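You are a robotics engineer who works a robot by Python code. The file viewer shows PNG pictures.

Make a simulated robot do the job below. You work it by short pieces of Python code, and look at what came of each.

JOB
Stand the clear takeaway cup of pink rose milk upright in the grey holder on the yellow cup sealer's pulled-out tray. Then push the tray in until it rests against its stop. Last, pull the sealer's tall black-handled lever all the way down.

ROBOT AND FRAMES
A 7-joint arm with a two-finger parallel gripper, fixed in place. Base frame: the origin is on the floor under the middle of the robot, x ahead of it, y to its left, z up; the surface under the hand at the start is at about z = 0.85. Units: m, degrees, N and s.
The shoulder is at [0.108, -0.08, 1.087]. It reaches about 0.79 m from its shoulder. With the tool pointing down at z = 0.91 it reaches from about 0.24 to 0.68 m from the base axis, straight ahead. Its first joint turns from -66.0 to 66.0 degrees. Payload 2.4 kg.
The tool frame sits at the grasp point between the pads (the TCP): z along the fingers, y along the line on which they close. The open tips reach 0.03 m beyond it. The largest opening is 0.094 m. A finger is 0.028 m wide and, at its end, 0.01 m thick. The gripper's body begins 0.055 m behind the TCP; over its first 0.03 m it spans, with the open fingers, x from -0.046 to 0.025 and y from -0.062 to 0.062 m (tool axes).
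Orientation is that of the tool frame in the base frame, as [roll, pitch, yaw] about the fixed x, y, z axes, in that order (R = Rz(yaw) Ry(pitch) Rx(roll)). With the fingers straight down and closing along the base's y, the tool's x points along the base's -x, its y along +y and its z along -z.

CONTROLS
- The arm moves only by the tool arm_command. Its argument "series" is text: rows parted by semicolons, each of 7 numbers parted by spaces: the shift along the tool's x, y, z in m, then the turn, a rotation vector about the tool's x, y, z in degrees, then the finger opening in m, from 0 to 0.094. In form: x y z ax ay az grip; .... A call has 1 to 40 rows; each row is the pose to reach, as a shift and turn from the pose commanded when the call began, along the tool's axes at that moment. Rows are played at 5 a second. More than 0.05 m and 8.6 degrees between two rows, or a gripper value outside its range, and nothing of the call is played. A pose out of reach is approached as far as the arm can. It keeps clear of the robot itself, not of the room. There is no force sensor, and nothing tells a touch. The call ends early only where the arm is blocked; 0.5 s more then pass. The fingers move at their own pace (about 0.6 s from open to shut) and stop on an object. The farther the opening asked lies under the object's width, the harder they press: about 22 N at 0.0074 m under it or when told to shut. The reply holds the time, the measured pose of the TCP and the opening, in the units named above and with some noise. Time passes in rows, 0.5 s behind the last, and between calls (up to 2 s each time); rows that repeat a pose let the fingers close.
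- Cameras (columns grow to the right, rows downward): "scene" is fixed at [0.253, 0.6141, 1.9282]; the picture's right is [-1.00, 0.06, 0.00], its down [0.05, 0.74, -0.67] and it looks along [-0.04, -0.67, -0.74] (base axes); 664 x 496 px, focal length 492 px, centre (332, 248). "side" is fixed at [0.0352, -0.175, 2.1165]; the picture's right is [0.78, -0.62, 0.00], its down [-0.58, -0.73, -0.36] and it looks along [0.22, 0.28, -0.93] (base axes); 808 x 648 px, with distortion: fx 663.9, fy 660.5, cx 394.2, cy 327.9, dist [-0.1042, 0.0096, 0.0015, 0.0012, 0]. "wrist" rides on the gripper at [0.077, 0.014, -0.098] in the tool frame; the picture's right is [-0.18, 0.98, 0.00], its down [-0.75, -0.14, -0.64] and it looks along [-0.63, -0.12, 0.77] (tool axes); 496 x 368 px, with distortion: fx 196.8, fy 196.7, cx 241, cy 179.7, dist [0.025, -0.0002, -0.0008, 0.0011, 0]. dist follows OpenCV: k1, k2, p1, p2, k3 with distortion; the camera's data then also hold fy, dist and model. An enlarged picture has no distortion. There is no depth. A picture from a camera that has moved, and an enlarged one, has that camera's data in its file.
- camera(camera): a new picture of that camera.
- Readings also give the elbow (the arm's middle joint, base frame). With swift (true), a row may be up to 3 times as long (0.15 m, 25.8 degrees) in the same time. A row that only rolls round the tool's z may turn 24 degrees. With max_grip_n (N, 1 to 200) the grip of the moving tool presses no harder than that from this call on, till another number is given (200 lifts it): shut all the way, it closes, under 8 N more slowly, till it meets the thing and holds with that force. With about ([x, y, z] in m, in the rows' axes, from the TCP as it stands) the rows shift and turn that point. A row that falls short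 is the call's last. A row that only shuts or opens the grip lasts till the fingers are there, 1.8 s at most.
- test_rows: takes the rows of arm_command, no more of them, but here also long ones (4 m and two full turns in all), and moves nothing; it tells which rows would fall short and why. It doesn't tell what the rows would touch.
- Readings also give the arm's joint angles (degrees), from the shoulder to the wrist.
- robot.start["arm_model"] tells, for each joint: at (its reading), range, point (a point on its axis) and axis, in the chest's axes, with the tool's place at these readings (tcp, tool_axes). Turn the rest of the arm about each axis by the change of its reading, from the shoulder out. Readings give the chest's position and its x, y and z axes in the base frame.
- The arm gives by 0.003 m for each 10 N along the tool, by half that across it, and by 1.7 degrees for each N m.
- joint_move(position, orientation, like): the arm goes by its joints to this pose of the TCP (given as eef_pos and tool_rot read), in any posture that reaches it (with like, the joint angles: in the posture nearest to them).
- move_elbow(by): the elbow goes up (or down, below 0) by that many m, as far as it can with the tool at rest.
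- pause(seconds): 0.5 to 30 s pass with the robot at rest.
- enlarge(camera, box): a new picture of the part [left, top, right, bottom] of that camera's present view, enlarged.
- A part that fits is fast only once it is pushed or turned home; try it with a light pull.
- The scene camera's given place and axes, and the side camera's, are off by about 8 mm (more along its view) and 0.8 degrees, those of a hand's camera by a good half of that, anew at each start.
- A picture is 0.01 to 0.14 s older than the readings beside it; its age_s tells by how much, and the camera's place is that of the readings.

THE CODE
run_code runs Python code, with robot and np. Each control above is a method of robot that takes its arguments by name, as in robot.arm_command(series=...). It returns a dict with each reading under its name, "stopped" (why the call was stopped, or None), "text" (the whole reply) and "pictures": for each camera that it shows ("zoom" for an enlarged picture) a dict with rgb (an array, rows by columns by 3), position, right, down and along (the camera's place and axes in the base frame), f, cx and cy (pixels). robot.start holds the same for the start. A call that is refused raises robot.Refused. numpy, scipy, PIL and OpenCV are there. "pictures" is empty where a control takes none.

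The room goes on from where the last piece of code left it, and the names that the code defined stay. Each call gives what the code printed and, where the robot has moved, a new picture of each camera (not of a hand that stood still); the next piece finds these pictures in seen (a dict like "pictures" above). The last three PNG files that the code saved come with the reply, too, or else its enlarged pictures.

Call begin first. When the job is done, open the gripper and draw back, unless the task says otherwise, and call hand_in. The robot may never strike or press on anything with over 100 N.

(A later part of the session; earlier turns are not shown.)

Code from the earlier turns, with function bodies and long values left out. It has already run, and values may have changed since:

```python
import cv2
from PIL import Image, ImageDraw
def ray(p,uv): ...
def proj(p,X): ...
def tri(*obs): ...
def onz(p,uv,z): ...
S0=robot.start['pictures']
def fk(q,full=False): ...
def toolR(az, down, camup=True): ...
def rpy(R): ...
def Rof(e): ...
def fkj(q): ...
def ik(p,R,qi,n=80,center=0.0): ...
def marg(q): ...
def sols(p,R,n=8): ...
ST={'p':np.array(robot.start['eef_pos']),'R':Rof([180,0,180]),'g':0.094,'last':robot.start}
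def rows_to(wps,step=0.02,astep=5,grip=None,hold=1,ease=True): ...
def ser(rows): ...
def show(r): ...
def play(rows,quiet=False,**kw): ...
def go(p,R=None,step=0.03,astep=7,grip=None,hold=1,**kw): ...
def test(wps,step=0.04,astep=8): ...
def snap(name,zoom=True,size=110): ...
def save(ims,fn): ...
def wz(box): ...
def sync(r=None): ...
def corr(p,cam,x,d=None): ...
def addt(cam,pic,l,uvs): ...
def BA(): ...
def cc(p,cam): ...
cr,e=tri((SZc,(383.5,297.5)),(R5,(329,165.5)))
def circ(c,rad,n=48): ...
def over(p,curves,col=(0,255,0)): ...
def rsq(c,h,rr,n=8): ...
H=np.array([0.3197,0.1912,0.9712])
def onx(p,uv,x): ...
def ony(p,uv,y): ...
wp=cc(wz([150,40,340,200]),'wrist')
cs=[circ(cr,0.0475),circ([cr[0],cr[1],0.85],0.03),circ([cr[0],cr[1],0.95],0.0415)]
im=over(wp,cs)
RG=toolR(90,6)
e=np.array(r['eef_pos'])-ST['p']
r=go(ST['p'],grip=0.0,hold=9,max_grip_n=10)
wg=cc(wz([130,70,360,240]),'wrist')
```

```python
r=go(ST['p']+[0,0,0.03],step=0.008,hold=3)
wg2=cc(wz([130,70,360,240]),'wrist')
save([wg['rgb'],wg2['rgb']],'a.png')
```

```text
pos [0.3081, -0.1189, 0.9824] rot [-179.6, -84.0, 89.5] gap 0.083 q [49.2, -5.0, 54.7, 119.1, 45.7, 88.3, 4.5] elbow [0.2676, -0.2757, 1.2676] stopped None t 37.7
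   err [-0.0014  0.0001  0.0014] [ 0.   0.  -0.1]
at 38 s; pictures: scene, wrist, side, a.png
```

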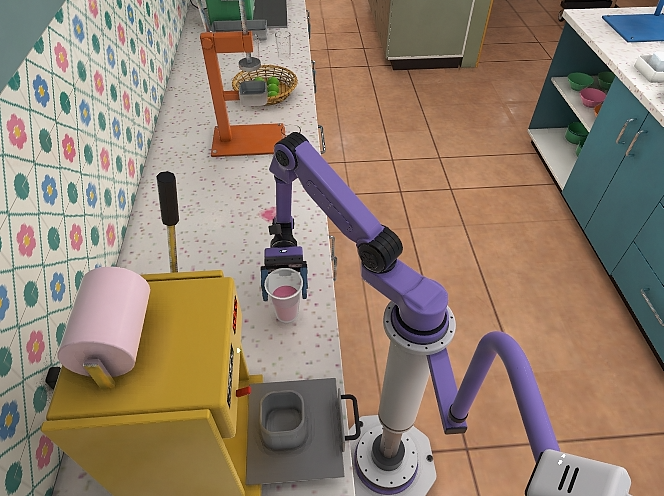

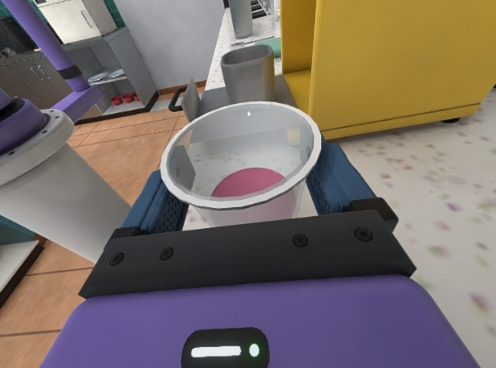

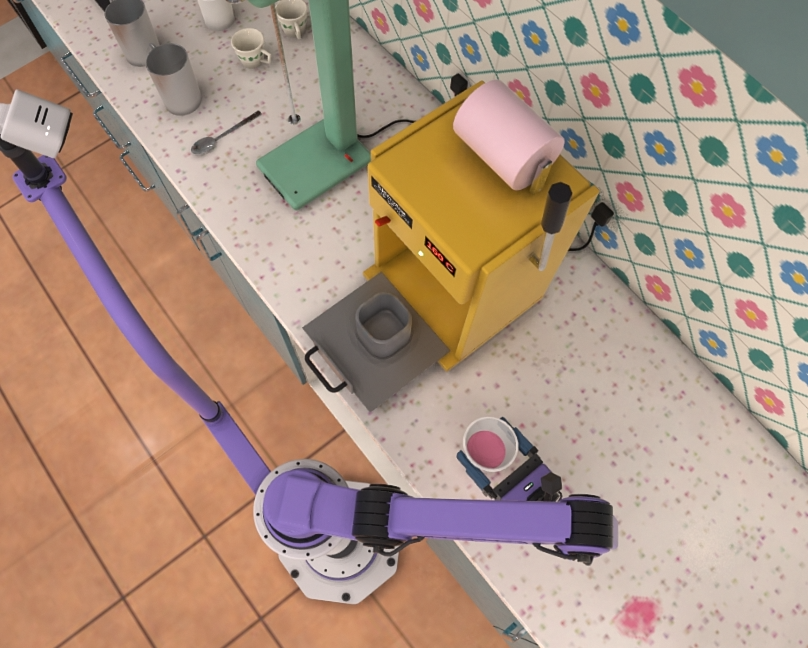

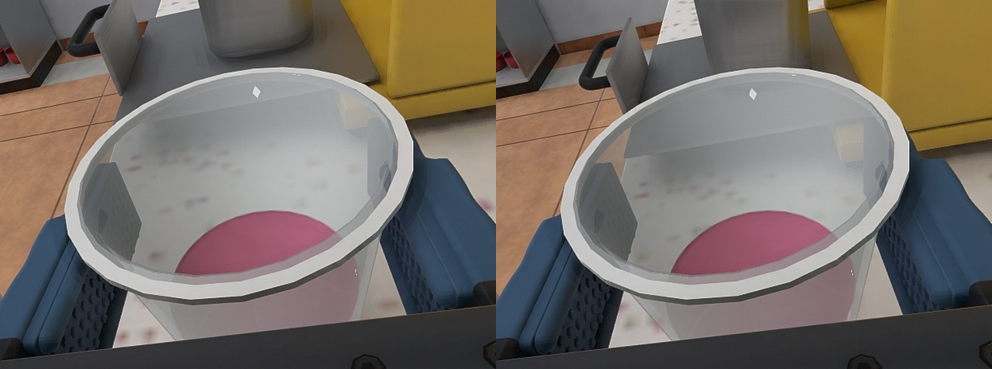

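```python
test([([0.311,-0.10,1.09],RG),([0.313,0.0,1.09],RG),([0.313,0.08,1.09],RG),([0.3197,0.1844,1.09],RG),([0.3197,0.1844,0.995],RG)])
r=go([0.311,-0.10,1.09],RG,step=0.015,hold=1)
r=go([0.314,0.07,1.09],RG,step=0.015,hold=2)
e=np.array(r['eef_pos'])-ST['p']
if np.linalg.norm(e)<0.004:
    r=go([0.3197,0.1844,1.088],RG,step=0.012,hold=3)
s1=robot.enlarge(camera='scene',box=[220,320,350,460])['pictures']['zoom']
s2=robot.enlarge(camera='side',box=[320,250,470,380])['pictures']['zoom']
```

```text
every row is in reach
pos [0.3115, -0.0997, 1.0901] rot [-179.6, -84.0, 89.4] gap 0.083 q [46.7, -4.4, 31.7, 127.6, 48.1, 98.0, 15.4] elbow [0.219, -0.2173, 1.3543] stopped None t 40.4
   err [0.0005 0.0003 0.0001] [ 0.   0.  -0.2]
pos [0.3145, 0.0701, 1.0896] rot [-179.7, -84.0, 89.4] gap 0.083 q [33.3, -18.4, 24.6, 147.6, 74.6, 86.1, 7.7] elbow [0.2524, -0.1107, 1.3735] stopped None t 44.5
   err [ 0.0005  0.0001 -0.0004] [ 0.   0.  -0.3]
pos [0.3199, 0.185, 1.0899] rot [-179.6, -84.0, 89.4] gap 0.083 q [37.9, -55.9, 26.0, 144.1, 107.1, 81.0, 9.6] elbow [0.248, -0.0356, 1.3704] stopped None t 48.2
   err [0.0002 0.0006 0.0019] [ 0.   0.  -0.2]
at 48 s; pictures: scene, wrist, side, 068_zoom.png, 069_zoom.png
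```

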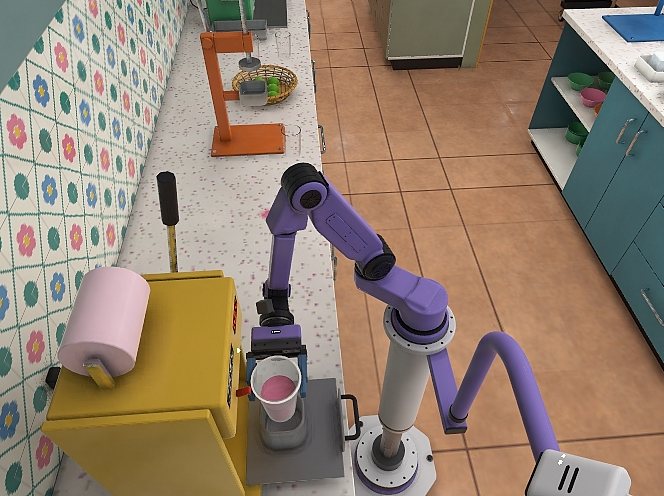

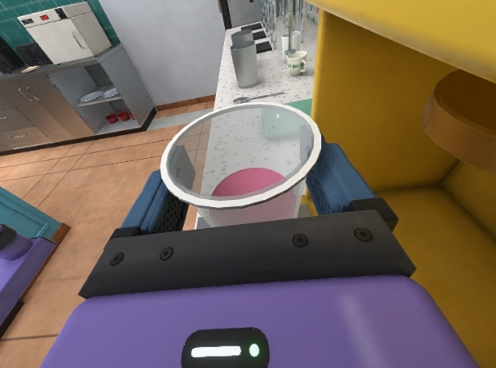

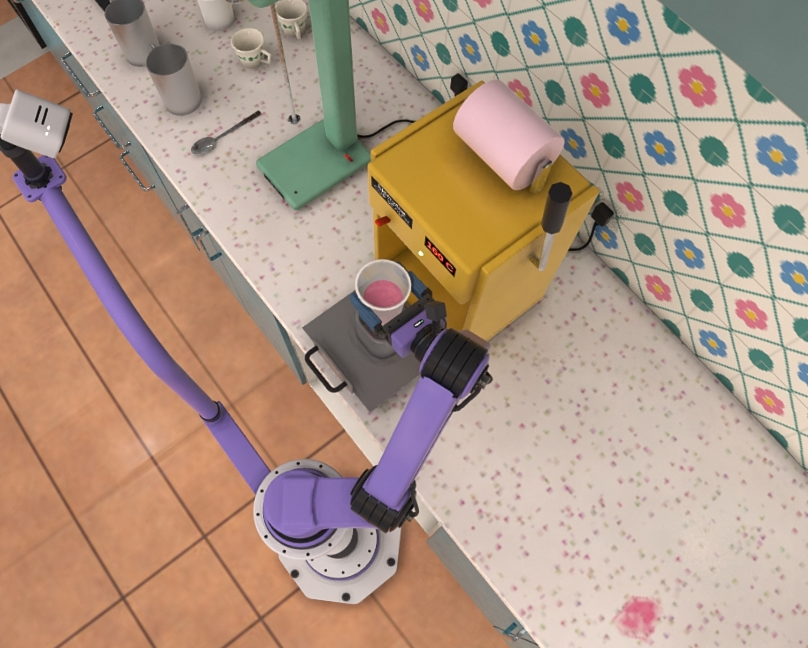

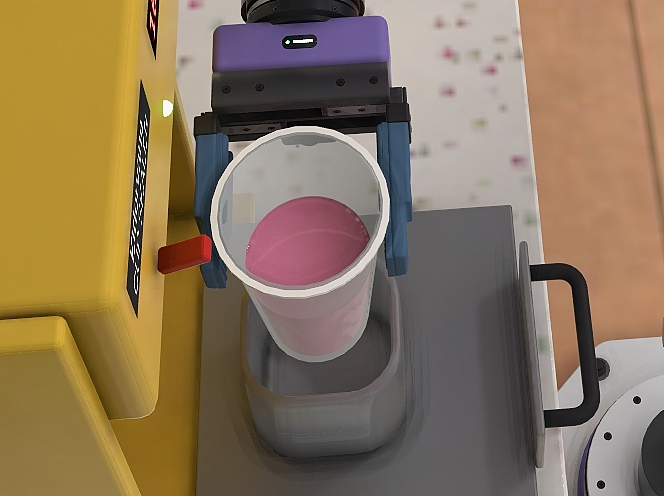

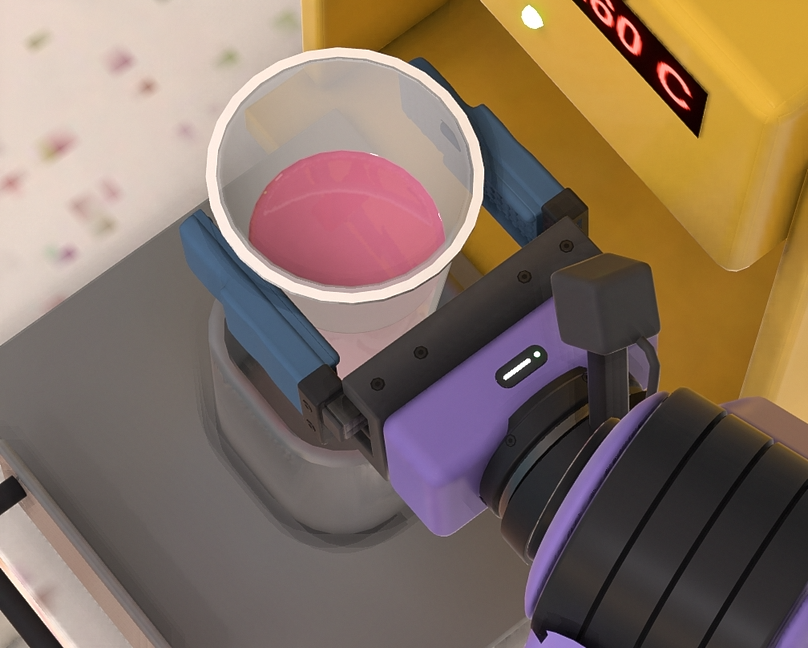

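```python
s1c,s2c=cc(s1,'scene'),cc(s2,'side')
print('rim',tri((s1c,(300.5,212.5)),(s2c,(345.5,175))))
p=np.array(r['eef_pos']);c=p+[0,0.0068,0]
cs=[circ(c+[0,0,0.022],0.047),circ(c-[0,0,0.1014],0.03),rsq(H,0.0405,0.025)]
save([over(s1c,cs),over(s2c,cs)],'a.png')
r=go([0.3195,0.184,1.045],RG,step=0.01,hold=3)
s1=cc(robot.enlarge(camera='scene',box=[230,350,340,460])['pictures']['zoom'],'scene')
s2=cc(robot.enlarge(camera='side',box=[330,260,450,370])['pictures']['zoom'],'side')
p=np.array(r['eef_pos']);c=p+[0,0.0068,0]
cs=[circ(c+[0,0,0.022],0.047),circ(c-[0,0,0.1014],0.03),rsq(H,0.0405,0.025)]
save([over(s1,cs),over(s2,cs)],'b.png');save([s1['rgb'],s2['rgb']],'c.png')
```

```text
rim (array([0.3193, 0.1922, 1.1102]), [0.0004, 0.0004])
pos [0.3194, 0.1832, 1.0459] rot [-179.8, -84.0, 89.5] gap 0.083 q [49.8, -70.9, 38.2, 137.3, 110.9, 82.4, 4.2] elbow [0.2741, -0.0289, 1.3331] stopped None t 50.3
   err [-0.0001 -0.0008  0.0009] [ 0.   0.  -0.3]
at 50 s; pictures: scene, wrist, side, a.png, b.png, c.png
```

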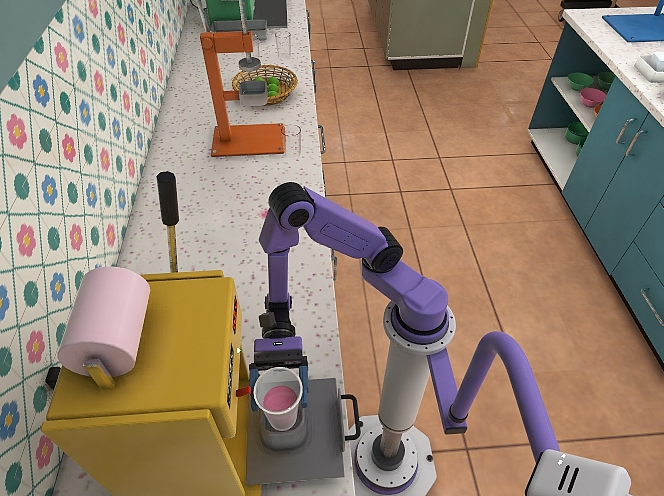

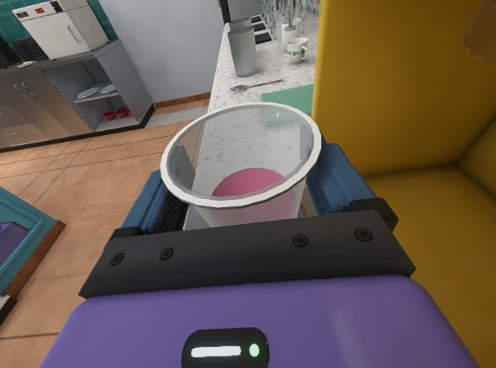

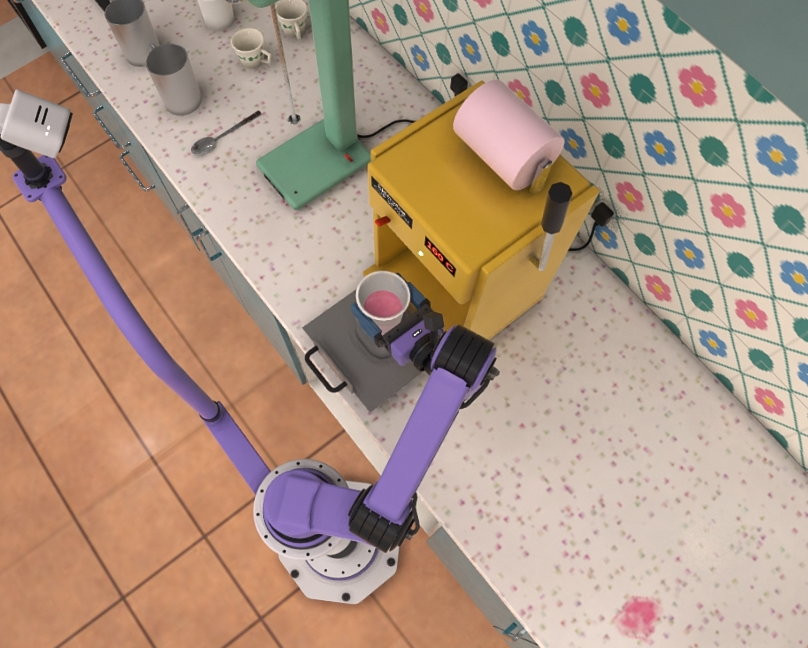

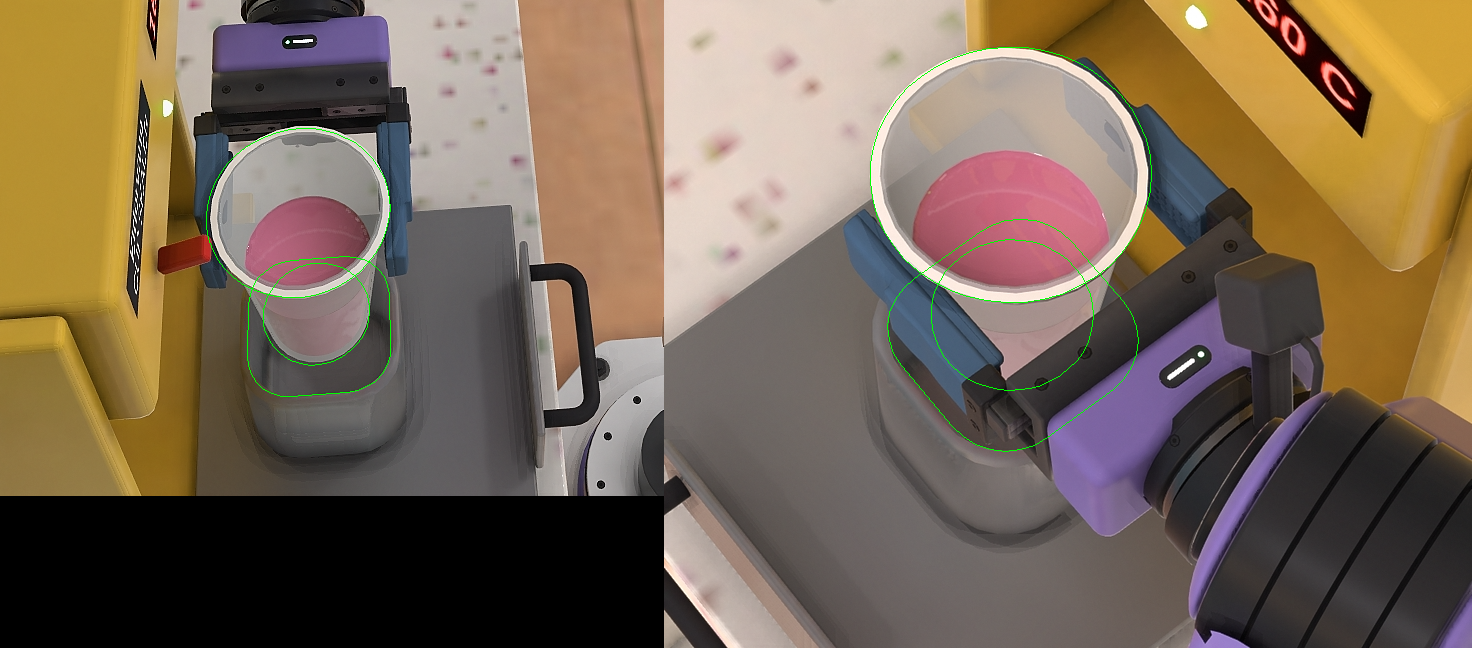

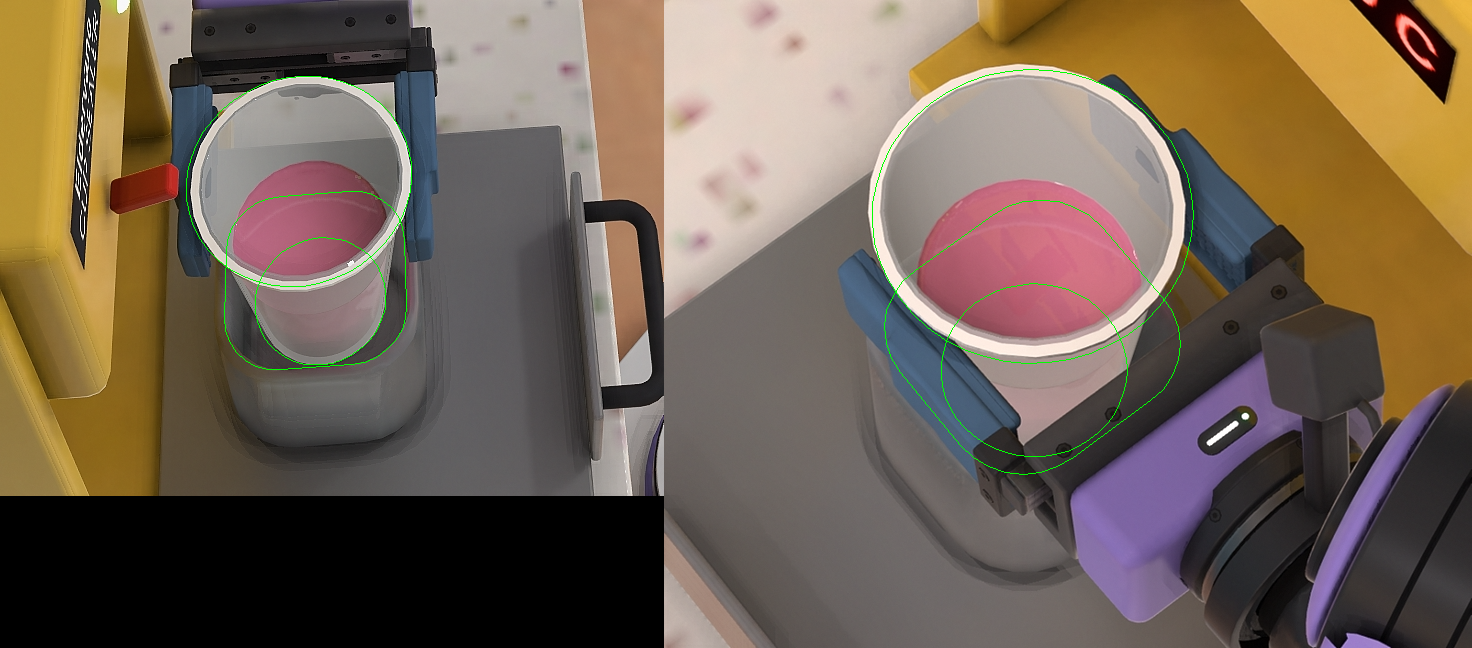

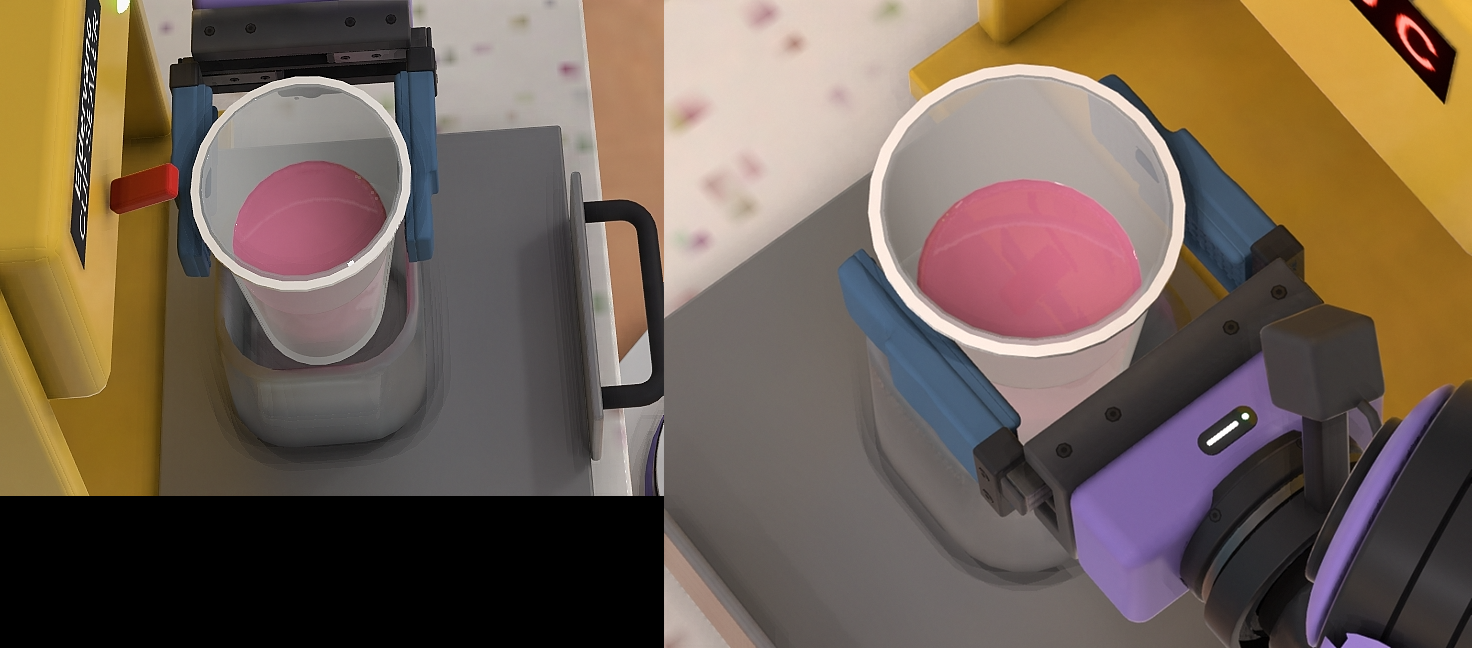

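```python
def rimpos():
    w=wz([130,70,360,240]);g=np.array(w['rgb']).astype(np.float32).mean(2)
    return w,g
w_,g0=rimpos()
def shift(g,g0):
    out=[]
    for (l,t,rr,b) in ((130,270,260,310),(200,60,340,85),(60,190,100,240),(385,130,420,200)):
        T=g0[t:b,l:rr];S=g[t-15:b+15,l-15:rr+15];m=cv2.matchTemplate(S,T,cv2.TM_CCOEFF_NORMED);_,v,_,loc=cv2.minMaxLoc(m);out.append((loc[0]-15,loc[1]-15,round(v,2)))
    return out
for zt in (1.015,1.005,1.001,0.998):
    r=go([0.3195,0.184,zt],RG,step=0.006,hold=2)
    w_,g=rimpos();sh=shift(g,g0);print(sh)
    if sh[0][1]<-2 or r['eef_pos'][2]-zt>0.0025: break
s1=cc(robot.enlarge(camera='scene',box=[230,350,340,460])['pictures']['zoom'],'scene')
s2=cc(robot.enlarge(camera='side',box=[330,260,450,370])['pictures']['zoom'],'side')
save([s1['rgb'],s2['rgb']],'c.png');save([w_['rgb']],'a.png')
```

```text
pos [0.3197, 0.1836, 1.0155] rot [-179.9, -84.1, 89.7] gap 0.083 q [49.7, -70.7, 45.4, 135.4, 111.3, 84.3, -0.8] elbow [0.2982, -0.0212, 1.3076] stopped None t 52.4
   err [ 0.0002 -0.0004  0.0005] [ 0.1  0.  -0.2]
[(0, 0, 1.0), (0, 0, 0.93), (0, 0, 1.0), (0, 0, 1.0)]
pos [0.3207, 0.1848, 1.0062] rot [-179.8, -84.1, 89.6] gap 0.083 q [49.6, -70.7, 47.8, 134.6, 111.6, 84.9, -2.3] elbow [0.3068, -0.017, 1.2969] stopped None t 53.5
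   err [0.0012 0.0008 0.0012] [ 0.1  0.  -0.2]
[(0, 0, 0.99), (0, 0, 0.95), (0, 0, 1.0), (0, 0, 1.0)]
pos [0.3206, 0.1842, 1.0018] rot [-179.6, -84.1, 89.4] gap 0.083 q [49.6, -70.7, 48.9, 134.3, 111.6, 85.2, -3.0] elbow [0.307, -0.0161, 1.2912] stopped None t 54.4
   err [0.0011 0.0002 0.0008] [ 0.1  0.  -0.2]
[(0, 0, 0.99), (0, 0, 0.96), (0, 0, 1.0), (0, 0, 1.0)]
pos [0.3179, 0.1839, 0.9992] rot [-179.7, -84.0, 89.5] gap 0.083 q [49.6, -70.7, 49.4, 134.1, 111.6, 85.3, -3.3] elbow [0.3085, -0.0157, 1.2882] stopped None t 55.1
   err [-0.0016 -0.0001  0.0012] [ 0.   0.  -0.2]
[(0, 0, 0.98), (-1, 0, 0.95), (0, 0, 1.0), (0, 0, 1.0)]
at 55 s; pictures: scene, wrist, side, c.png, a.png
```

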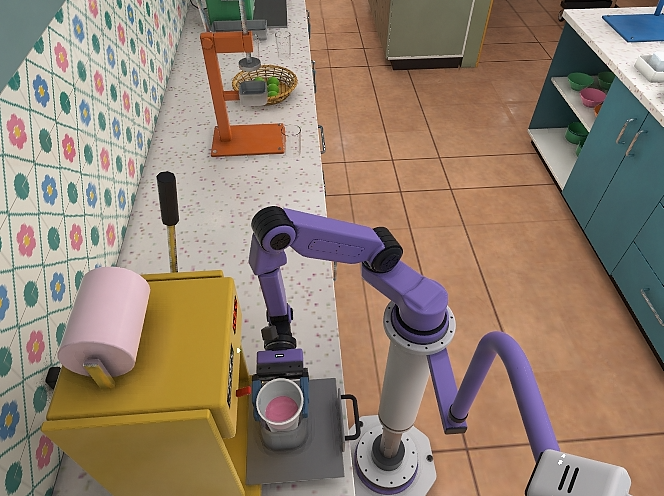

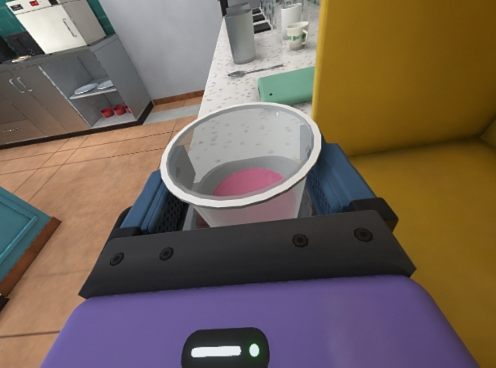

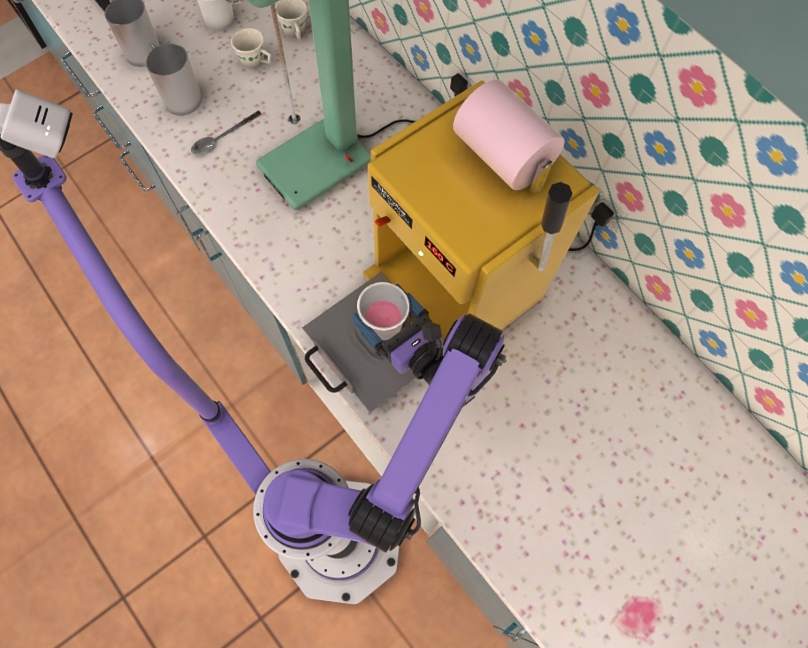

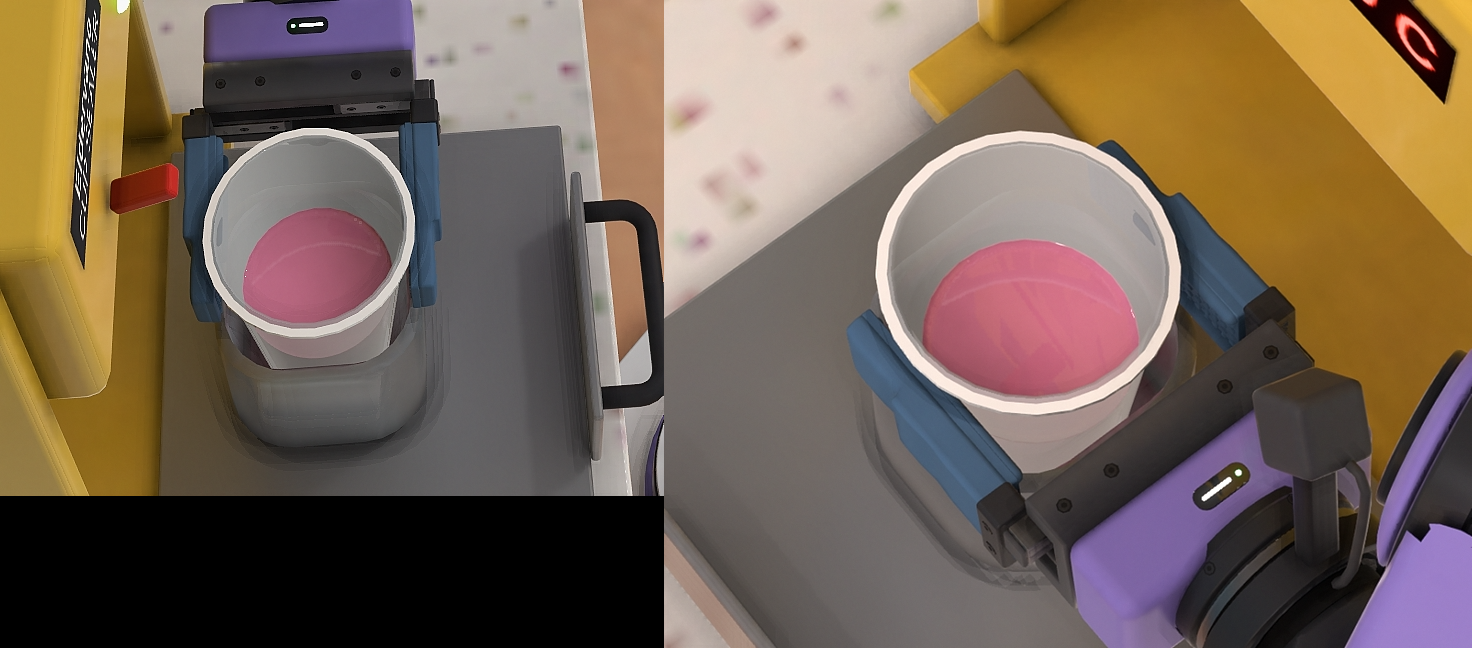

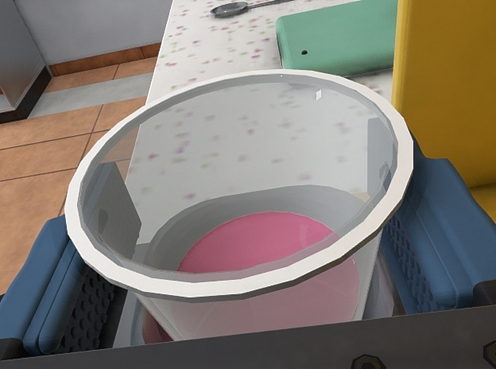

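```python
for zt in (0.996,0.994,0.992,0.990):
    r=go([0.3195,0.184,zt],RG,step=0.004,hold=2)
    w_,g=rimpos();sh=shift(g,g0);print(sh, fkj(np.array(r['joint angles']))[0])
    if sh[0][1]<=-2 or sh[1][1]<=-2: break
s1=cc(robot.enlarge(camera='scene',box=[230,350,340,460])['pictures']['zoom'],'scene')
s2=cc(robot.enlarge(camera='side',box=[330,260,450,370])['pictures']['zoom'],'side')
save([s1['rgb'],s2['rgb']],'c.png');save([w_['rgb']],'a.png')
```

```text
pos [0.3188, 0.1843, 0.9963] rot [-179.7, -84.0, 89.5] gap 0.083 q [49.6, -70.7, 50.0, 133.9, 111.7, 85.5, -3.6] elbow [0.3097, -0.0145, 1.2885] stopped None t 55.8
   err [-0.0007  0.0003  0.0003] [ 0.   0.  -0.2]
[(0, 0, 0.98), (0, 0, 0.95), (0, 0, 0.99), (0, 0, 1.0)] [0.3199 0.1843 0.9961]
pos [0.3189, 0.184, 0.996] rot [-179.2, -84.1, 89.0] gap 0.083 q [49.6, -70.6, 50.2, 133.8, 111.5, 85.7, -3.7] elbow [0.3143, -0.0163, 1.2849] stopped None t 56.5
   err [-0.0006  0.      0.002 ] [ 0.1  0.1 -0.2]
[(0, 0, 0.99), (0, 0, 0.95), (0, 0, 1.0), (0, 0, 1.0)] [0.3198 0.184  0.9958]
pos [0.3197, 0.1822, 0.9956] rot [179.4, -84.3, 90.3] gap 0.0831 q [49.7, -70.5, 50.4, 133.7, 111.4, 85.8, -3.9] elbow [0.313, -0.0153, 1.2823] stopped None t 57.2
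   err [ 0.0002 -0.0018  0.0036] [ 0.3 -0.1 -0.3]
[(1, 1, 0.98), (-1, -1, 0.95), (-1, -1, 0.98), (1, 0, 0.98)] [0.3203 0.1831 0.9952]
pos [0.32, 0.1834, 0.9953] rot [178.4, -84.4, 91.3] gap 0.083 q [49.7, -70.5, 50.7, 133.5, 111.5, 86.0, -4.1] elbow [0.3126, -0.0173, 1.2815] stopped None t 57.9
   err [ 0.0005 -0.0006  0.0053] [ 0.4 -0.2 -0.3]
[(-1, -1, 0.98), (-2, -3, 0.94), (-3, -2, 0.99), (1, -2, 0.99)] [0.3211 0.1833 0.9945]
at 58 s; pictures: scene, wrist, side, c.png, a.png
```

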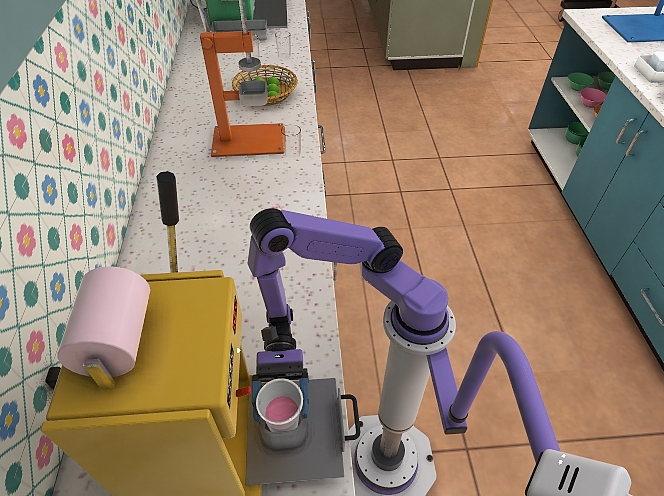

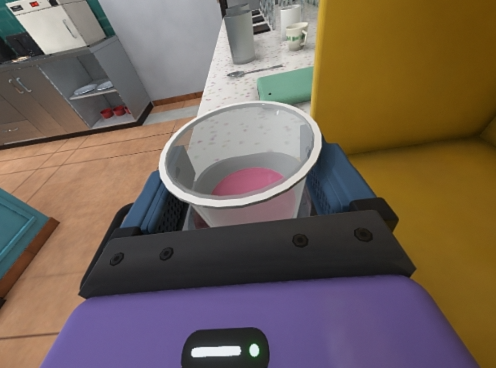

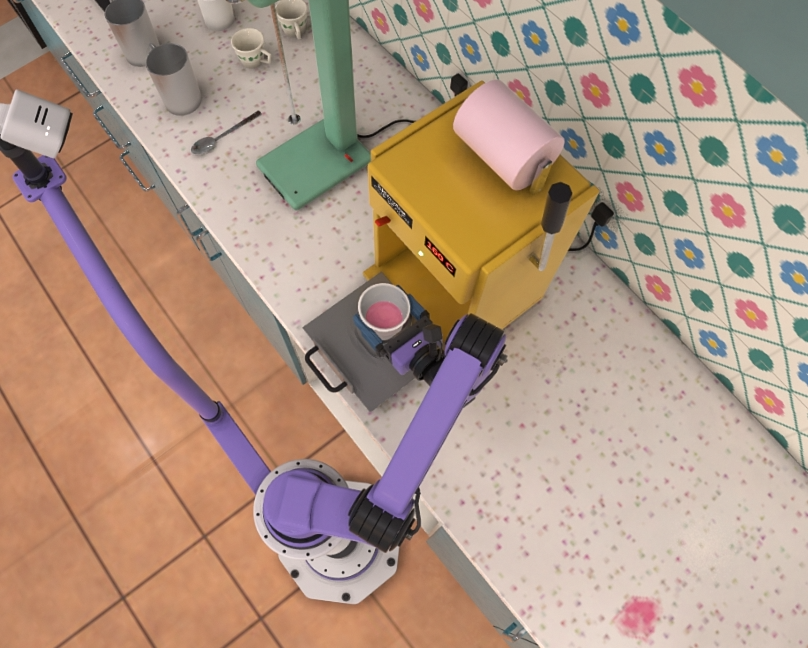

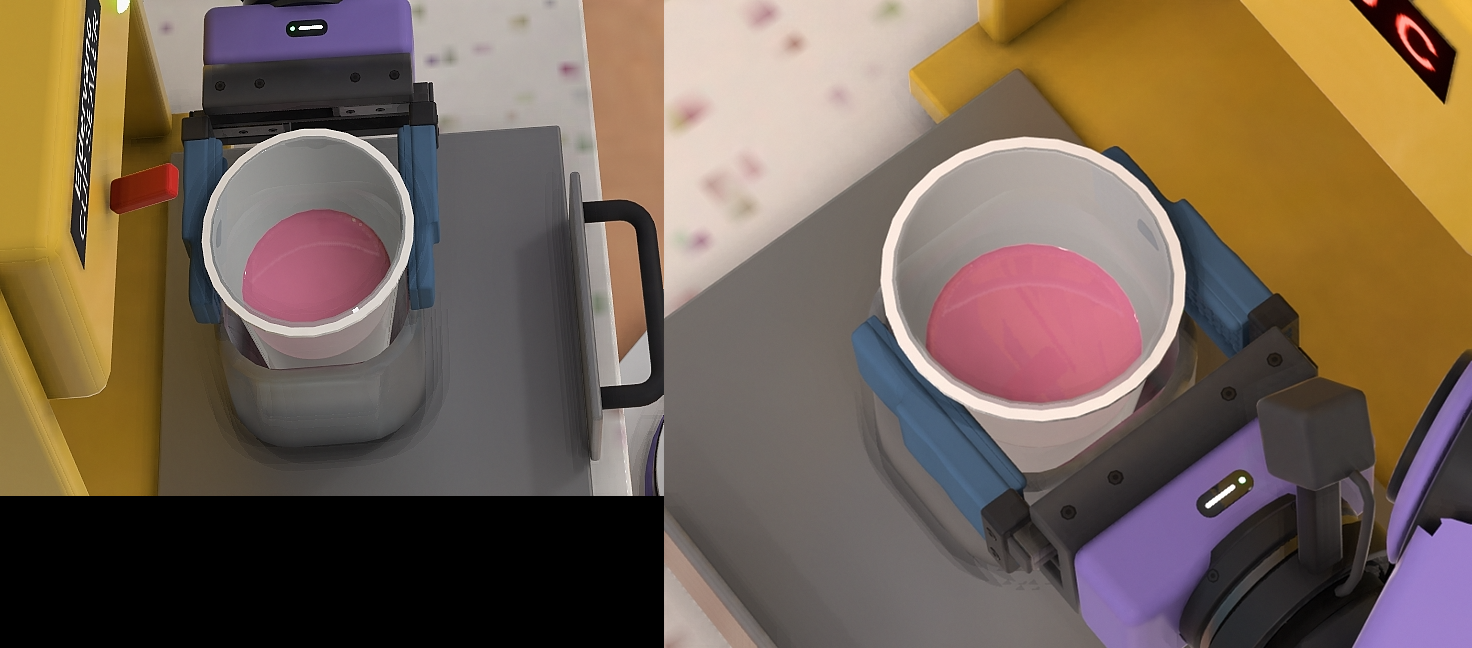

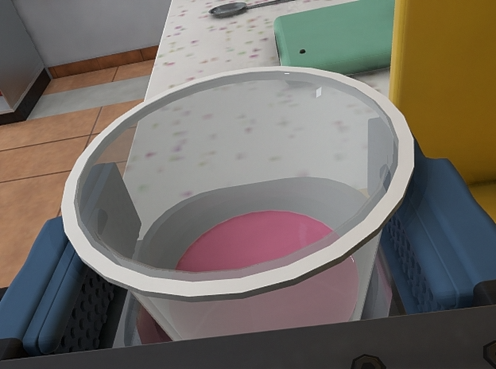

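```python
r=go([0.3195,0.184,0.9945],RG,step=0.004,hold=1)
r=go(ST['p'],grip=0.094,hold=6)
if r['finger_gap']>0.092:
    r=go([0.3195,0.135,0.9955],RG,step=0.008,hold=1)
    r=go([0.318,0.08,1.0],RG,step=0.015,hold=1)
s1=cc(robot.enlarge(camera='scene',box=[230,350,340,460])['pictures']['zoom'],'scene')
s2=cc(robot.enlarge(camera='side',box=[330,260,450,370])['pictures']['zoom'],'side')
w_=cc(wz([130,30,360,230]),'wrist')
cs=[circ([H[0],H[1],1.018],0.0475)]
save([over(s1,cs),over(s2,cs)],'c.png');save([w_['rgb'],over(w_,cs)],'a.png')
```

```text
pos [0.3184, 0.1838, 0.9954] rot [-179.4, -84.0, 89.1] gap 0.0827 q [49.4, -70.6, 50.2, 133.9, 111.7, 85.5, -3.8] elbow [0.312, -0.0172, 1.2873] stopped None t 58.6
   err [-0.0011 -0.0002  0.0009] [ 0.   0.1 -0.3]
pos [0.32, 0.1852, 0.9956] rot [-179.2, -84.0, 89.0] gap 0.0941 q [49.4, -70.5, 50.0, 134.0, 111.7, 85.4, -3.7] elbow [0.3066, -0.0129, 1.2832] stopped None t 60.6
   err [0.0005 0.0012 0.0011] [ 0.   0.1 -0.2]
pos [0.3188, 0.134, 0.9973] rot [-179.3, -83.9, 88.9] gap 0.0941 q [54.4, -65.5, 49.8, 134.7, 101.7, 84.9, -4.3] elbow [0.3143, -0.061, 1.289] stopped None t 62.9
   err [-0.0007 -0.001   0.0018] [-0.1  0.1 -0.4]
pos [0.3183, 0.0791, 1.0002] rot [-179.4, -84.1, 89.3] gap 0.0941 q [55.9, -54.3, 48.9, 135.6, 89.1, 83.9, -4.4] elbow [0.313, -0.1168, 1.2921] stopped None t 64.4
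   err [ 0.0003 -0.0009  0.0002] [ 0.1  0.1 -0.1]
at 64 s; pictures: scene, wrist, side, c.png, a.png
```

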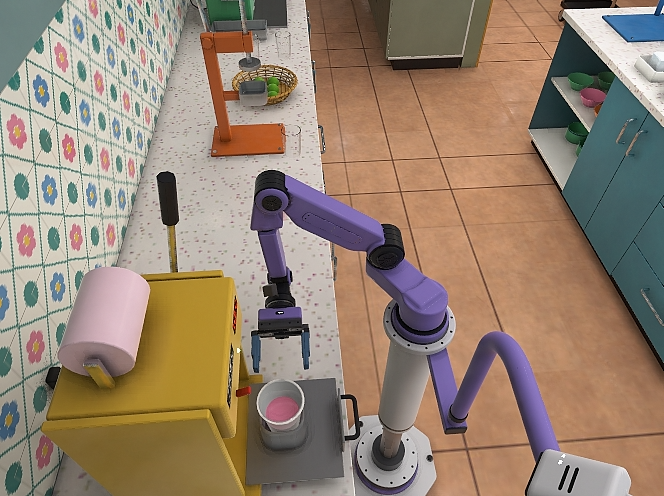

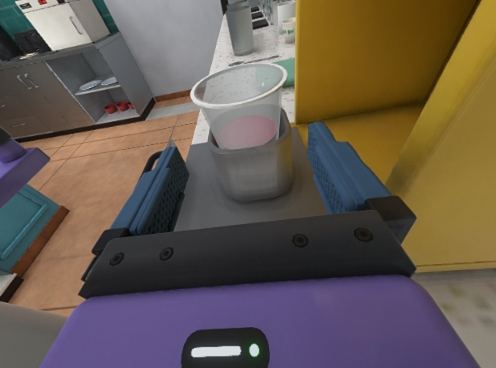

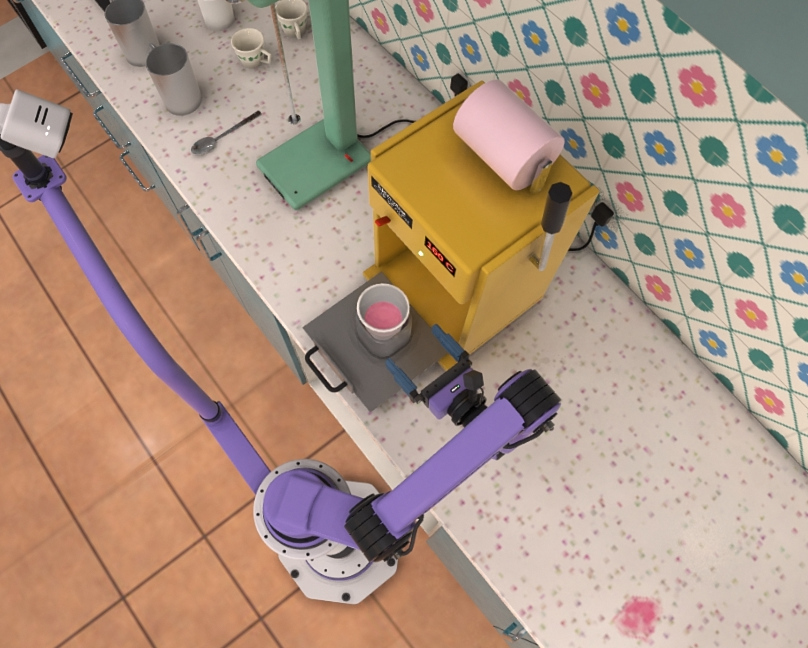

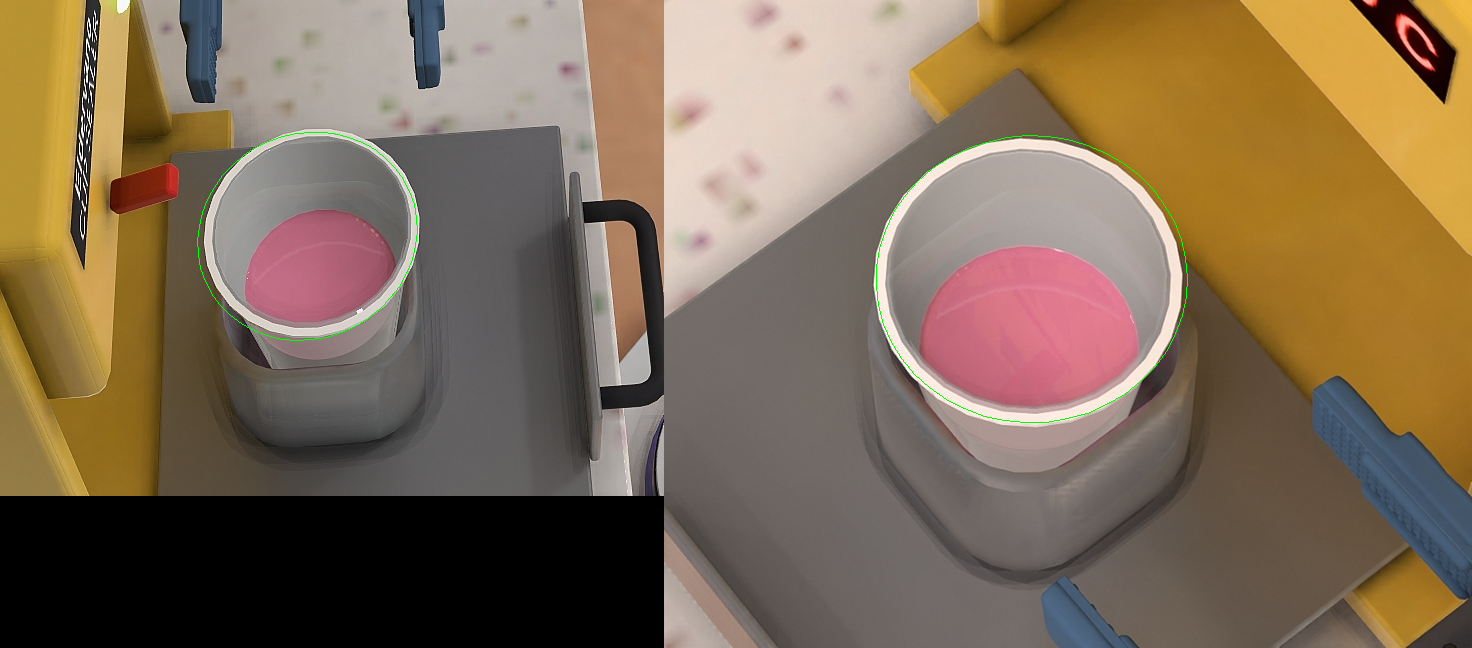

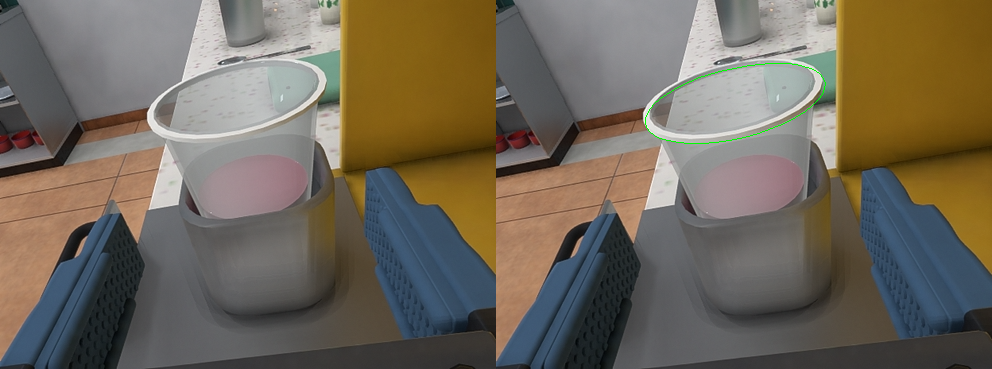

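```python
sc,sd=cc(S0['scene'],'scene'),cc(S0['side'],'side')
print('pole base',tri((sc,(458,415)),(sd,(213,412))))
print('column top',tri((sc,(420,325)),(sd,(303,509))))
RD=toolR(0,90,False)
def yawR(phi): return toolR(phi,90)
wps=[([0.31,0.04,1.08],toolR(90,20)),([0.29,0.04,1.08],toolR(90,55)),([0.27,0.05,1.08],yawR(90)),([0.22,0.13,1.08],yawR(150)),([0.13,0.191,1.06],yawR(180)),([0.13,0.191,0.935],yawR(180)),([0.24,0.191,0.935],toolR(0,78,False)),([0.35,0.191,0.935],toolR(0,65,False))]
q=np.array(r['joint angles'])
for p,R in wps:
    q,e=ik(np.array(p),R,q,center=0.1);print(p,round(e,4),q.round(0),fkj(q)[2][3].round(3))
test(wps)
```

```text
pole base (array([-0.03  ,  0.2301,  0.9853]), [0.002, 0.002])
column top (array([-0.0025,  0.0022,  0.9639]), [0.0008, 0.0008])
[0.31, 0.04, 1.08] 0.0 [ 52. -42.  17. 142.  73.  75.  21.] [ 0.193 -0.125  1.39 ]
[0.29, 0.04, 1.08] 0.0 [ 50. -59.  -6. 141.  47.  51.  66.] [ 0.082 -0.104  1.412]
[0.27, 0.05, 1.08] 0.0 [ 38. -77. -10. 135.  -0.  55. 129.] [ 0.087 -0.098  1.411]
[0.22, 0.13, 1.08] 0.0 [ 29. -92.  -8. 133.  -0.  55.  92.] [ 0.111 -0.078  1.412]
[0.13, 0.191, 1.06] 0.0 [  11. -101.   -6.  137.   -0.   50.   91.] [ 0.132 -0.031  1.412]
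[0.13, 0.191, 0.935] 0.0 [  21. -110.   21.  141.   -0.   18.   89.] [0.128 0.084 1.381]
[0.24, 0.191, 0.935] 0.0 [  28. -101.   25.  134.  -35.   20.  106.] [0.163 0.078 1.372]
[0.35, 0.191, 0.935] 0.0 [ 35. -95.  33. 124. -66.  24. 121.] [0.201 0.078 1.351]
every row is in reach
at 64 s; pictures: scene, wrist, side
```

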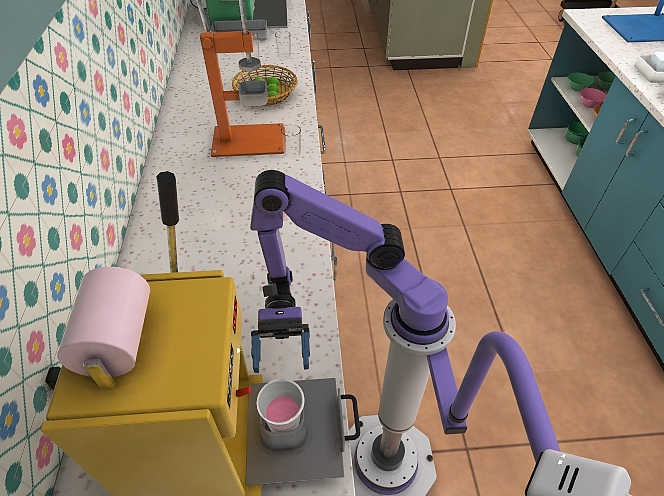

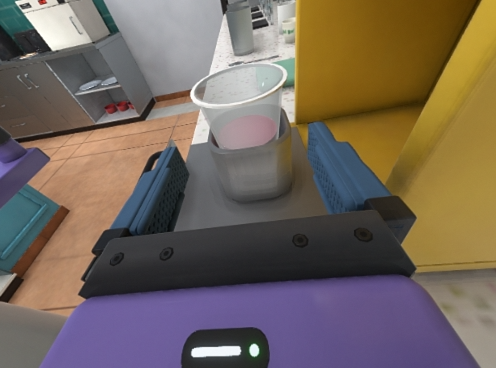

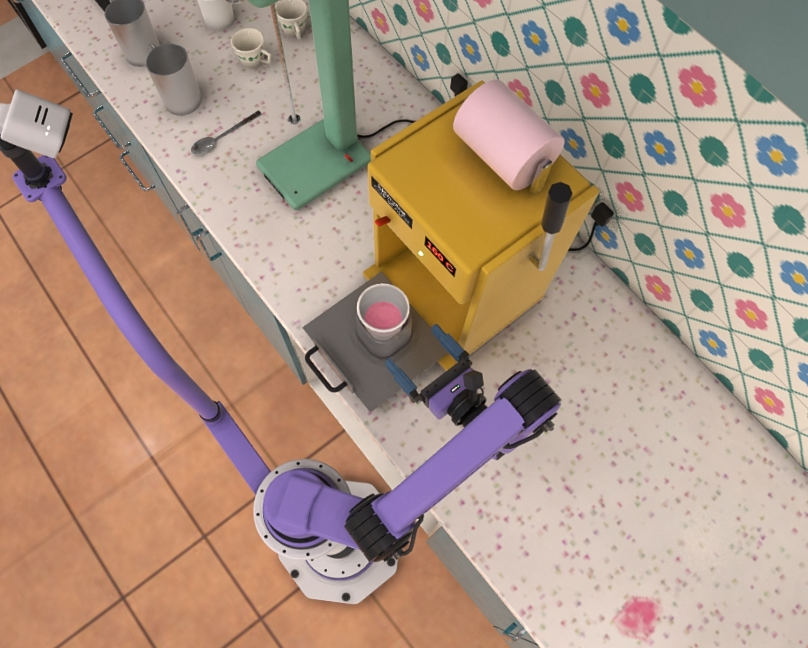

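```python
r=go(*wps[0],step=0.025,hold=0)
r=go(*wps[1],step=0.025,astep=6,grip=0.0,hold=0,max_grip_n=40)
r=go(*wps[2],step=0.025,astep=6,hold=2)
```

```text
pos [0.309, 0.0384, 1.0801] rot [-179.7, -69.7, 89.7] gap 0.0941 q [54.2, -45.0, 17.4, 141.5, 73.9, 74.4, 21.7] elbow [0.1892, -0.1274, 1.3893] stopped None t 65.9
   err [-0.001  -0.0016  0.0001] [-0.3  0.1 -0. ]
pos [0.29, 0.0384, 1.0812] rot [179.9, -34.9, 90.0] gap 0.0001 q [47.6, -54.9, -7.3, 141.5, 46.6, 51.3, 65.5] elbow [0.0819, -0.1012, 1.4109] stopped None t 68.2
   err [ 0.     -0.0016  0.0012] [-0.1 -0.1 -0.1]
pos [0.2702, 0.0506, 1.0804] rot [-179.9, -0.1, 89.8] gap 0.0001 q [27.3, -63.5, -14.8, 139.1, 0.3, 55.8, 126.3] elbow [0.0798, -0.0917, 1.4088] stopped None t 70.7
   err [0.0002 0.0006 0.0004] [ 0.1  0.1 -0.2]
at 71 s; pictures: scene, wrist, side
```

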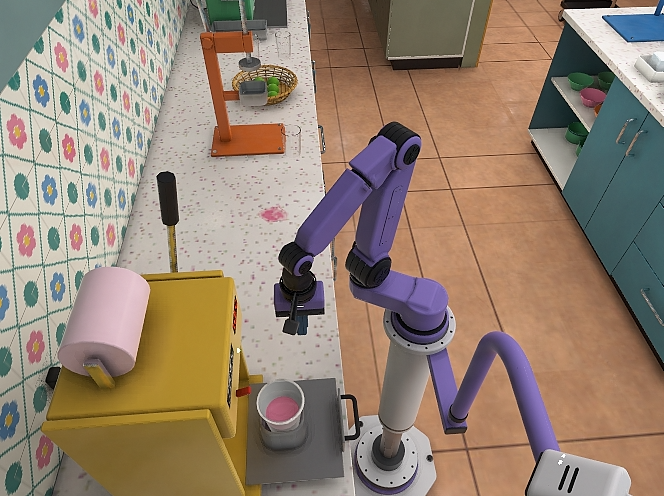

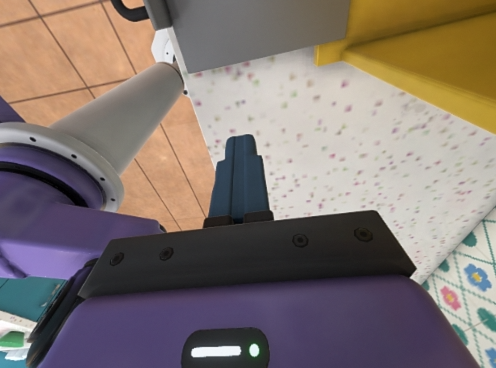

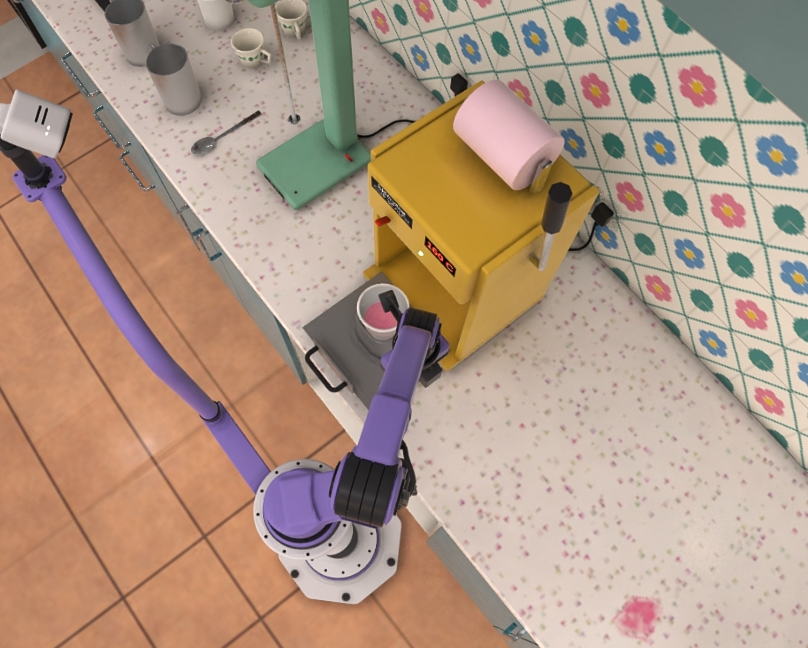

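```python
e=np.array(r['eef_pos'])-ST['p']
if np.linalg.norm(e)<0.005 and not r['stopped']:
    r=go(*wps[3],step=0.025,astep=7,hold=0)
    r=go([0.135,0.191,1.04],yawR(180),step=0.025,astep=7,hold=2)
```

```text
pos [0.2202, 0.1289, 1.082] rot [-180.0, 0.1, 149.9] gap 0.0001 q [15.2, -76.6, -15.0, 139.1, -0.1, 55.9, 91.7] elbow [0.1041, -0.0753, 1.4078] stopped None t 73.8
   err [ 0.0002 -0.0011  0.002 ] [-0.1 -0.1 -0.1]
pos [0.1351, 0.1911, 1.0414] rot [179.9, 0.2, 179.9] gap 0.0001 q [-1.1, -88.5, -9.0, 144.4, -0.2, 44.5, 89.8] elbow [0.1327, -0.0161, 1.4105] stopped None t 75.8
   err [0.0001 0.0001 0.0014] [ 0.1 -0.2 -0.1]
at 76 s; pictures: scene, wrist, side
```

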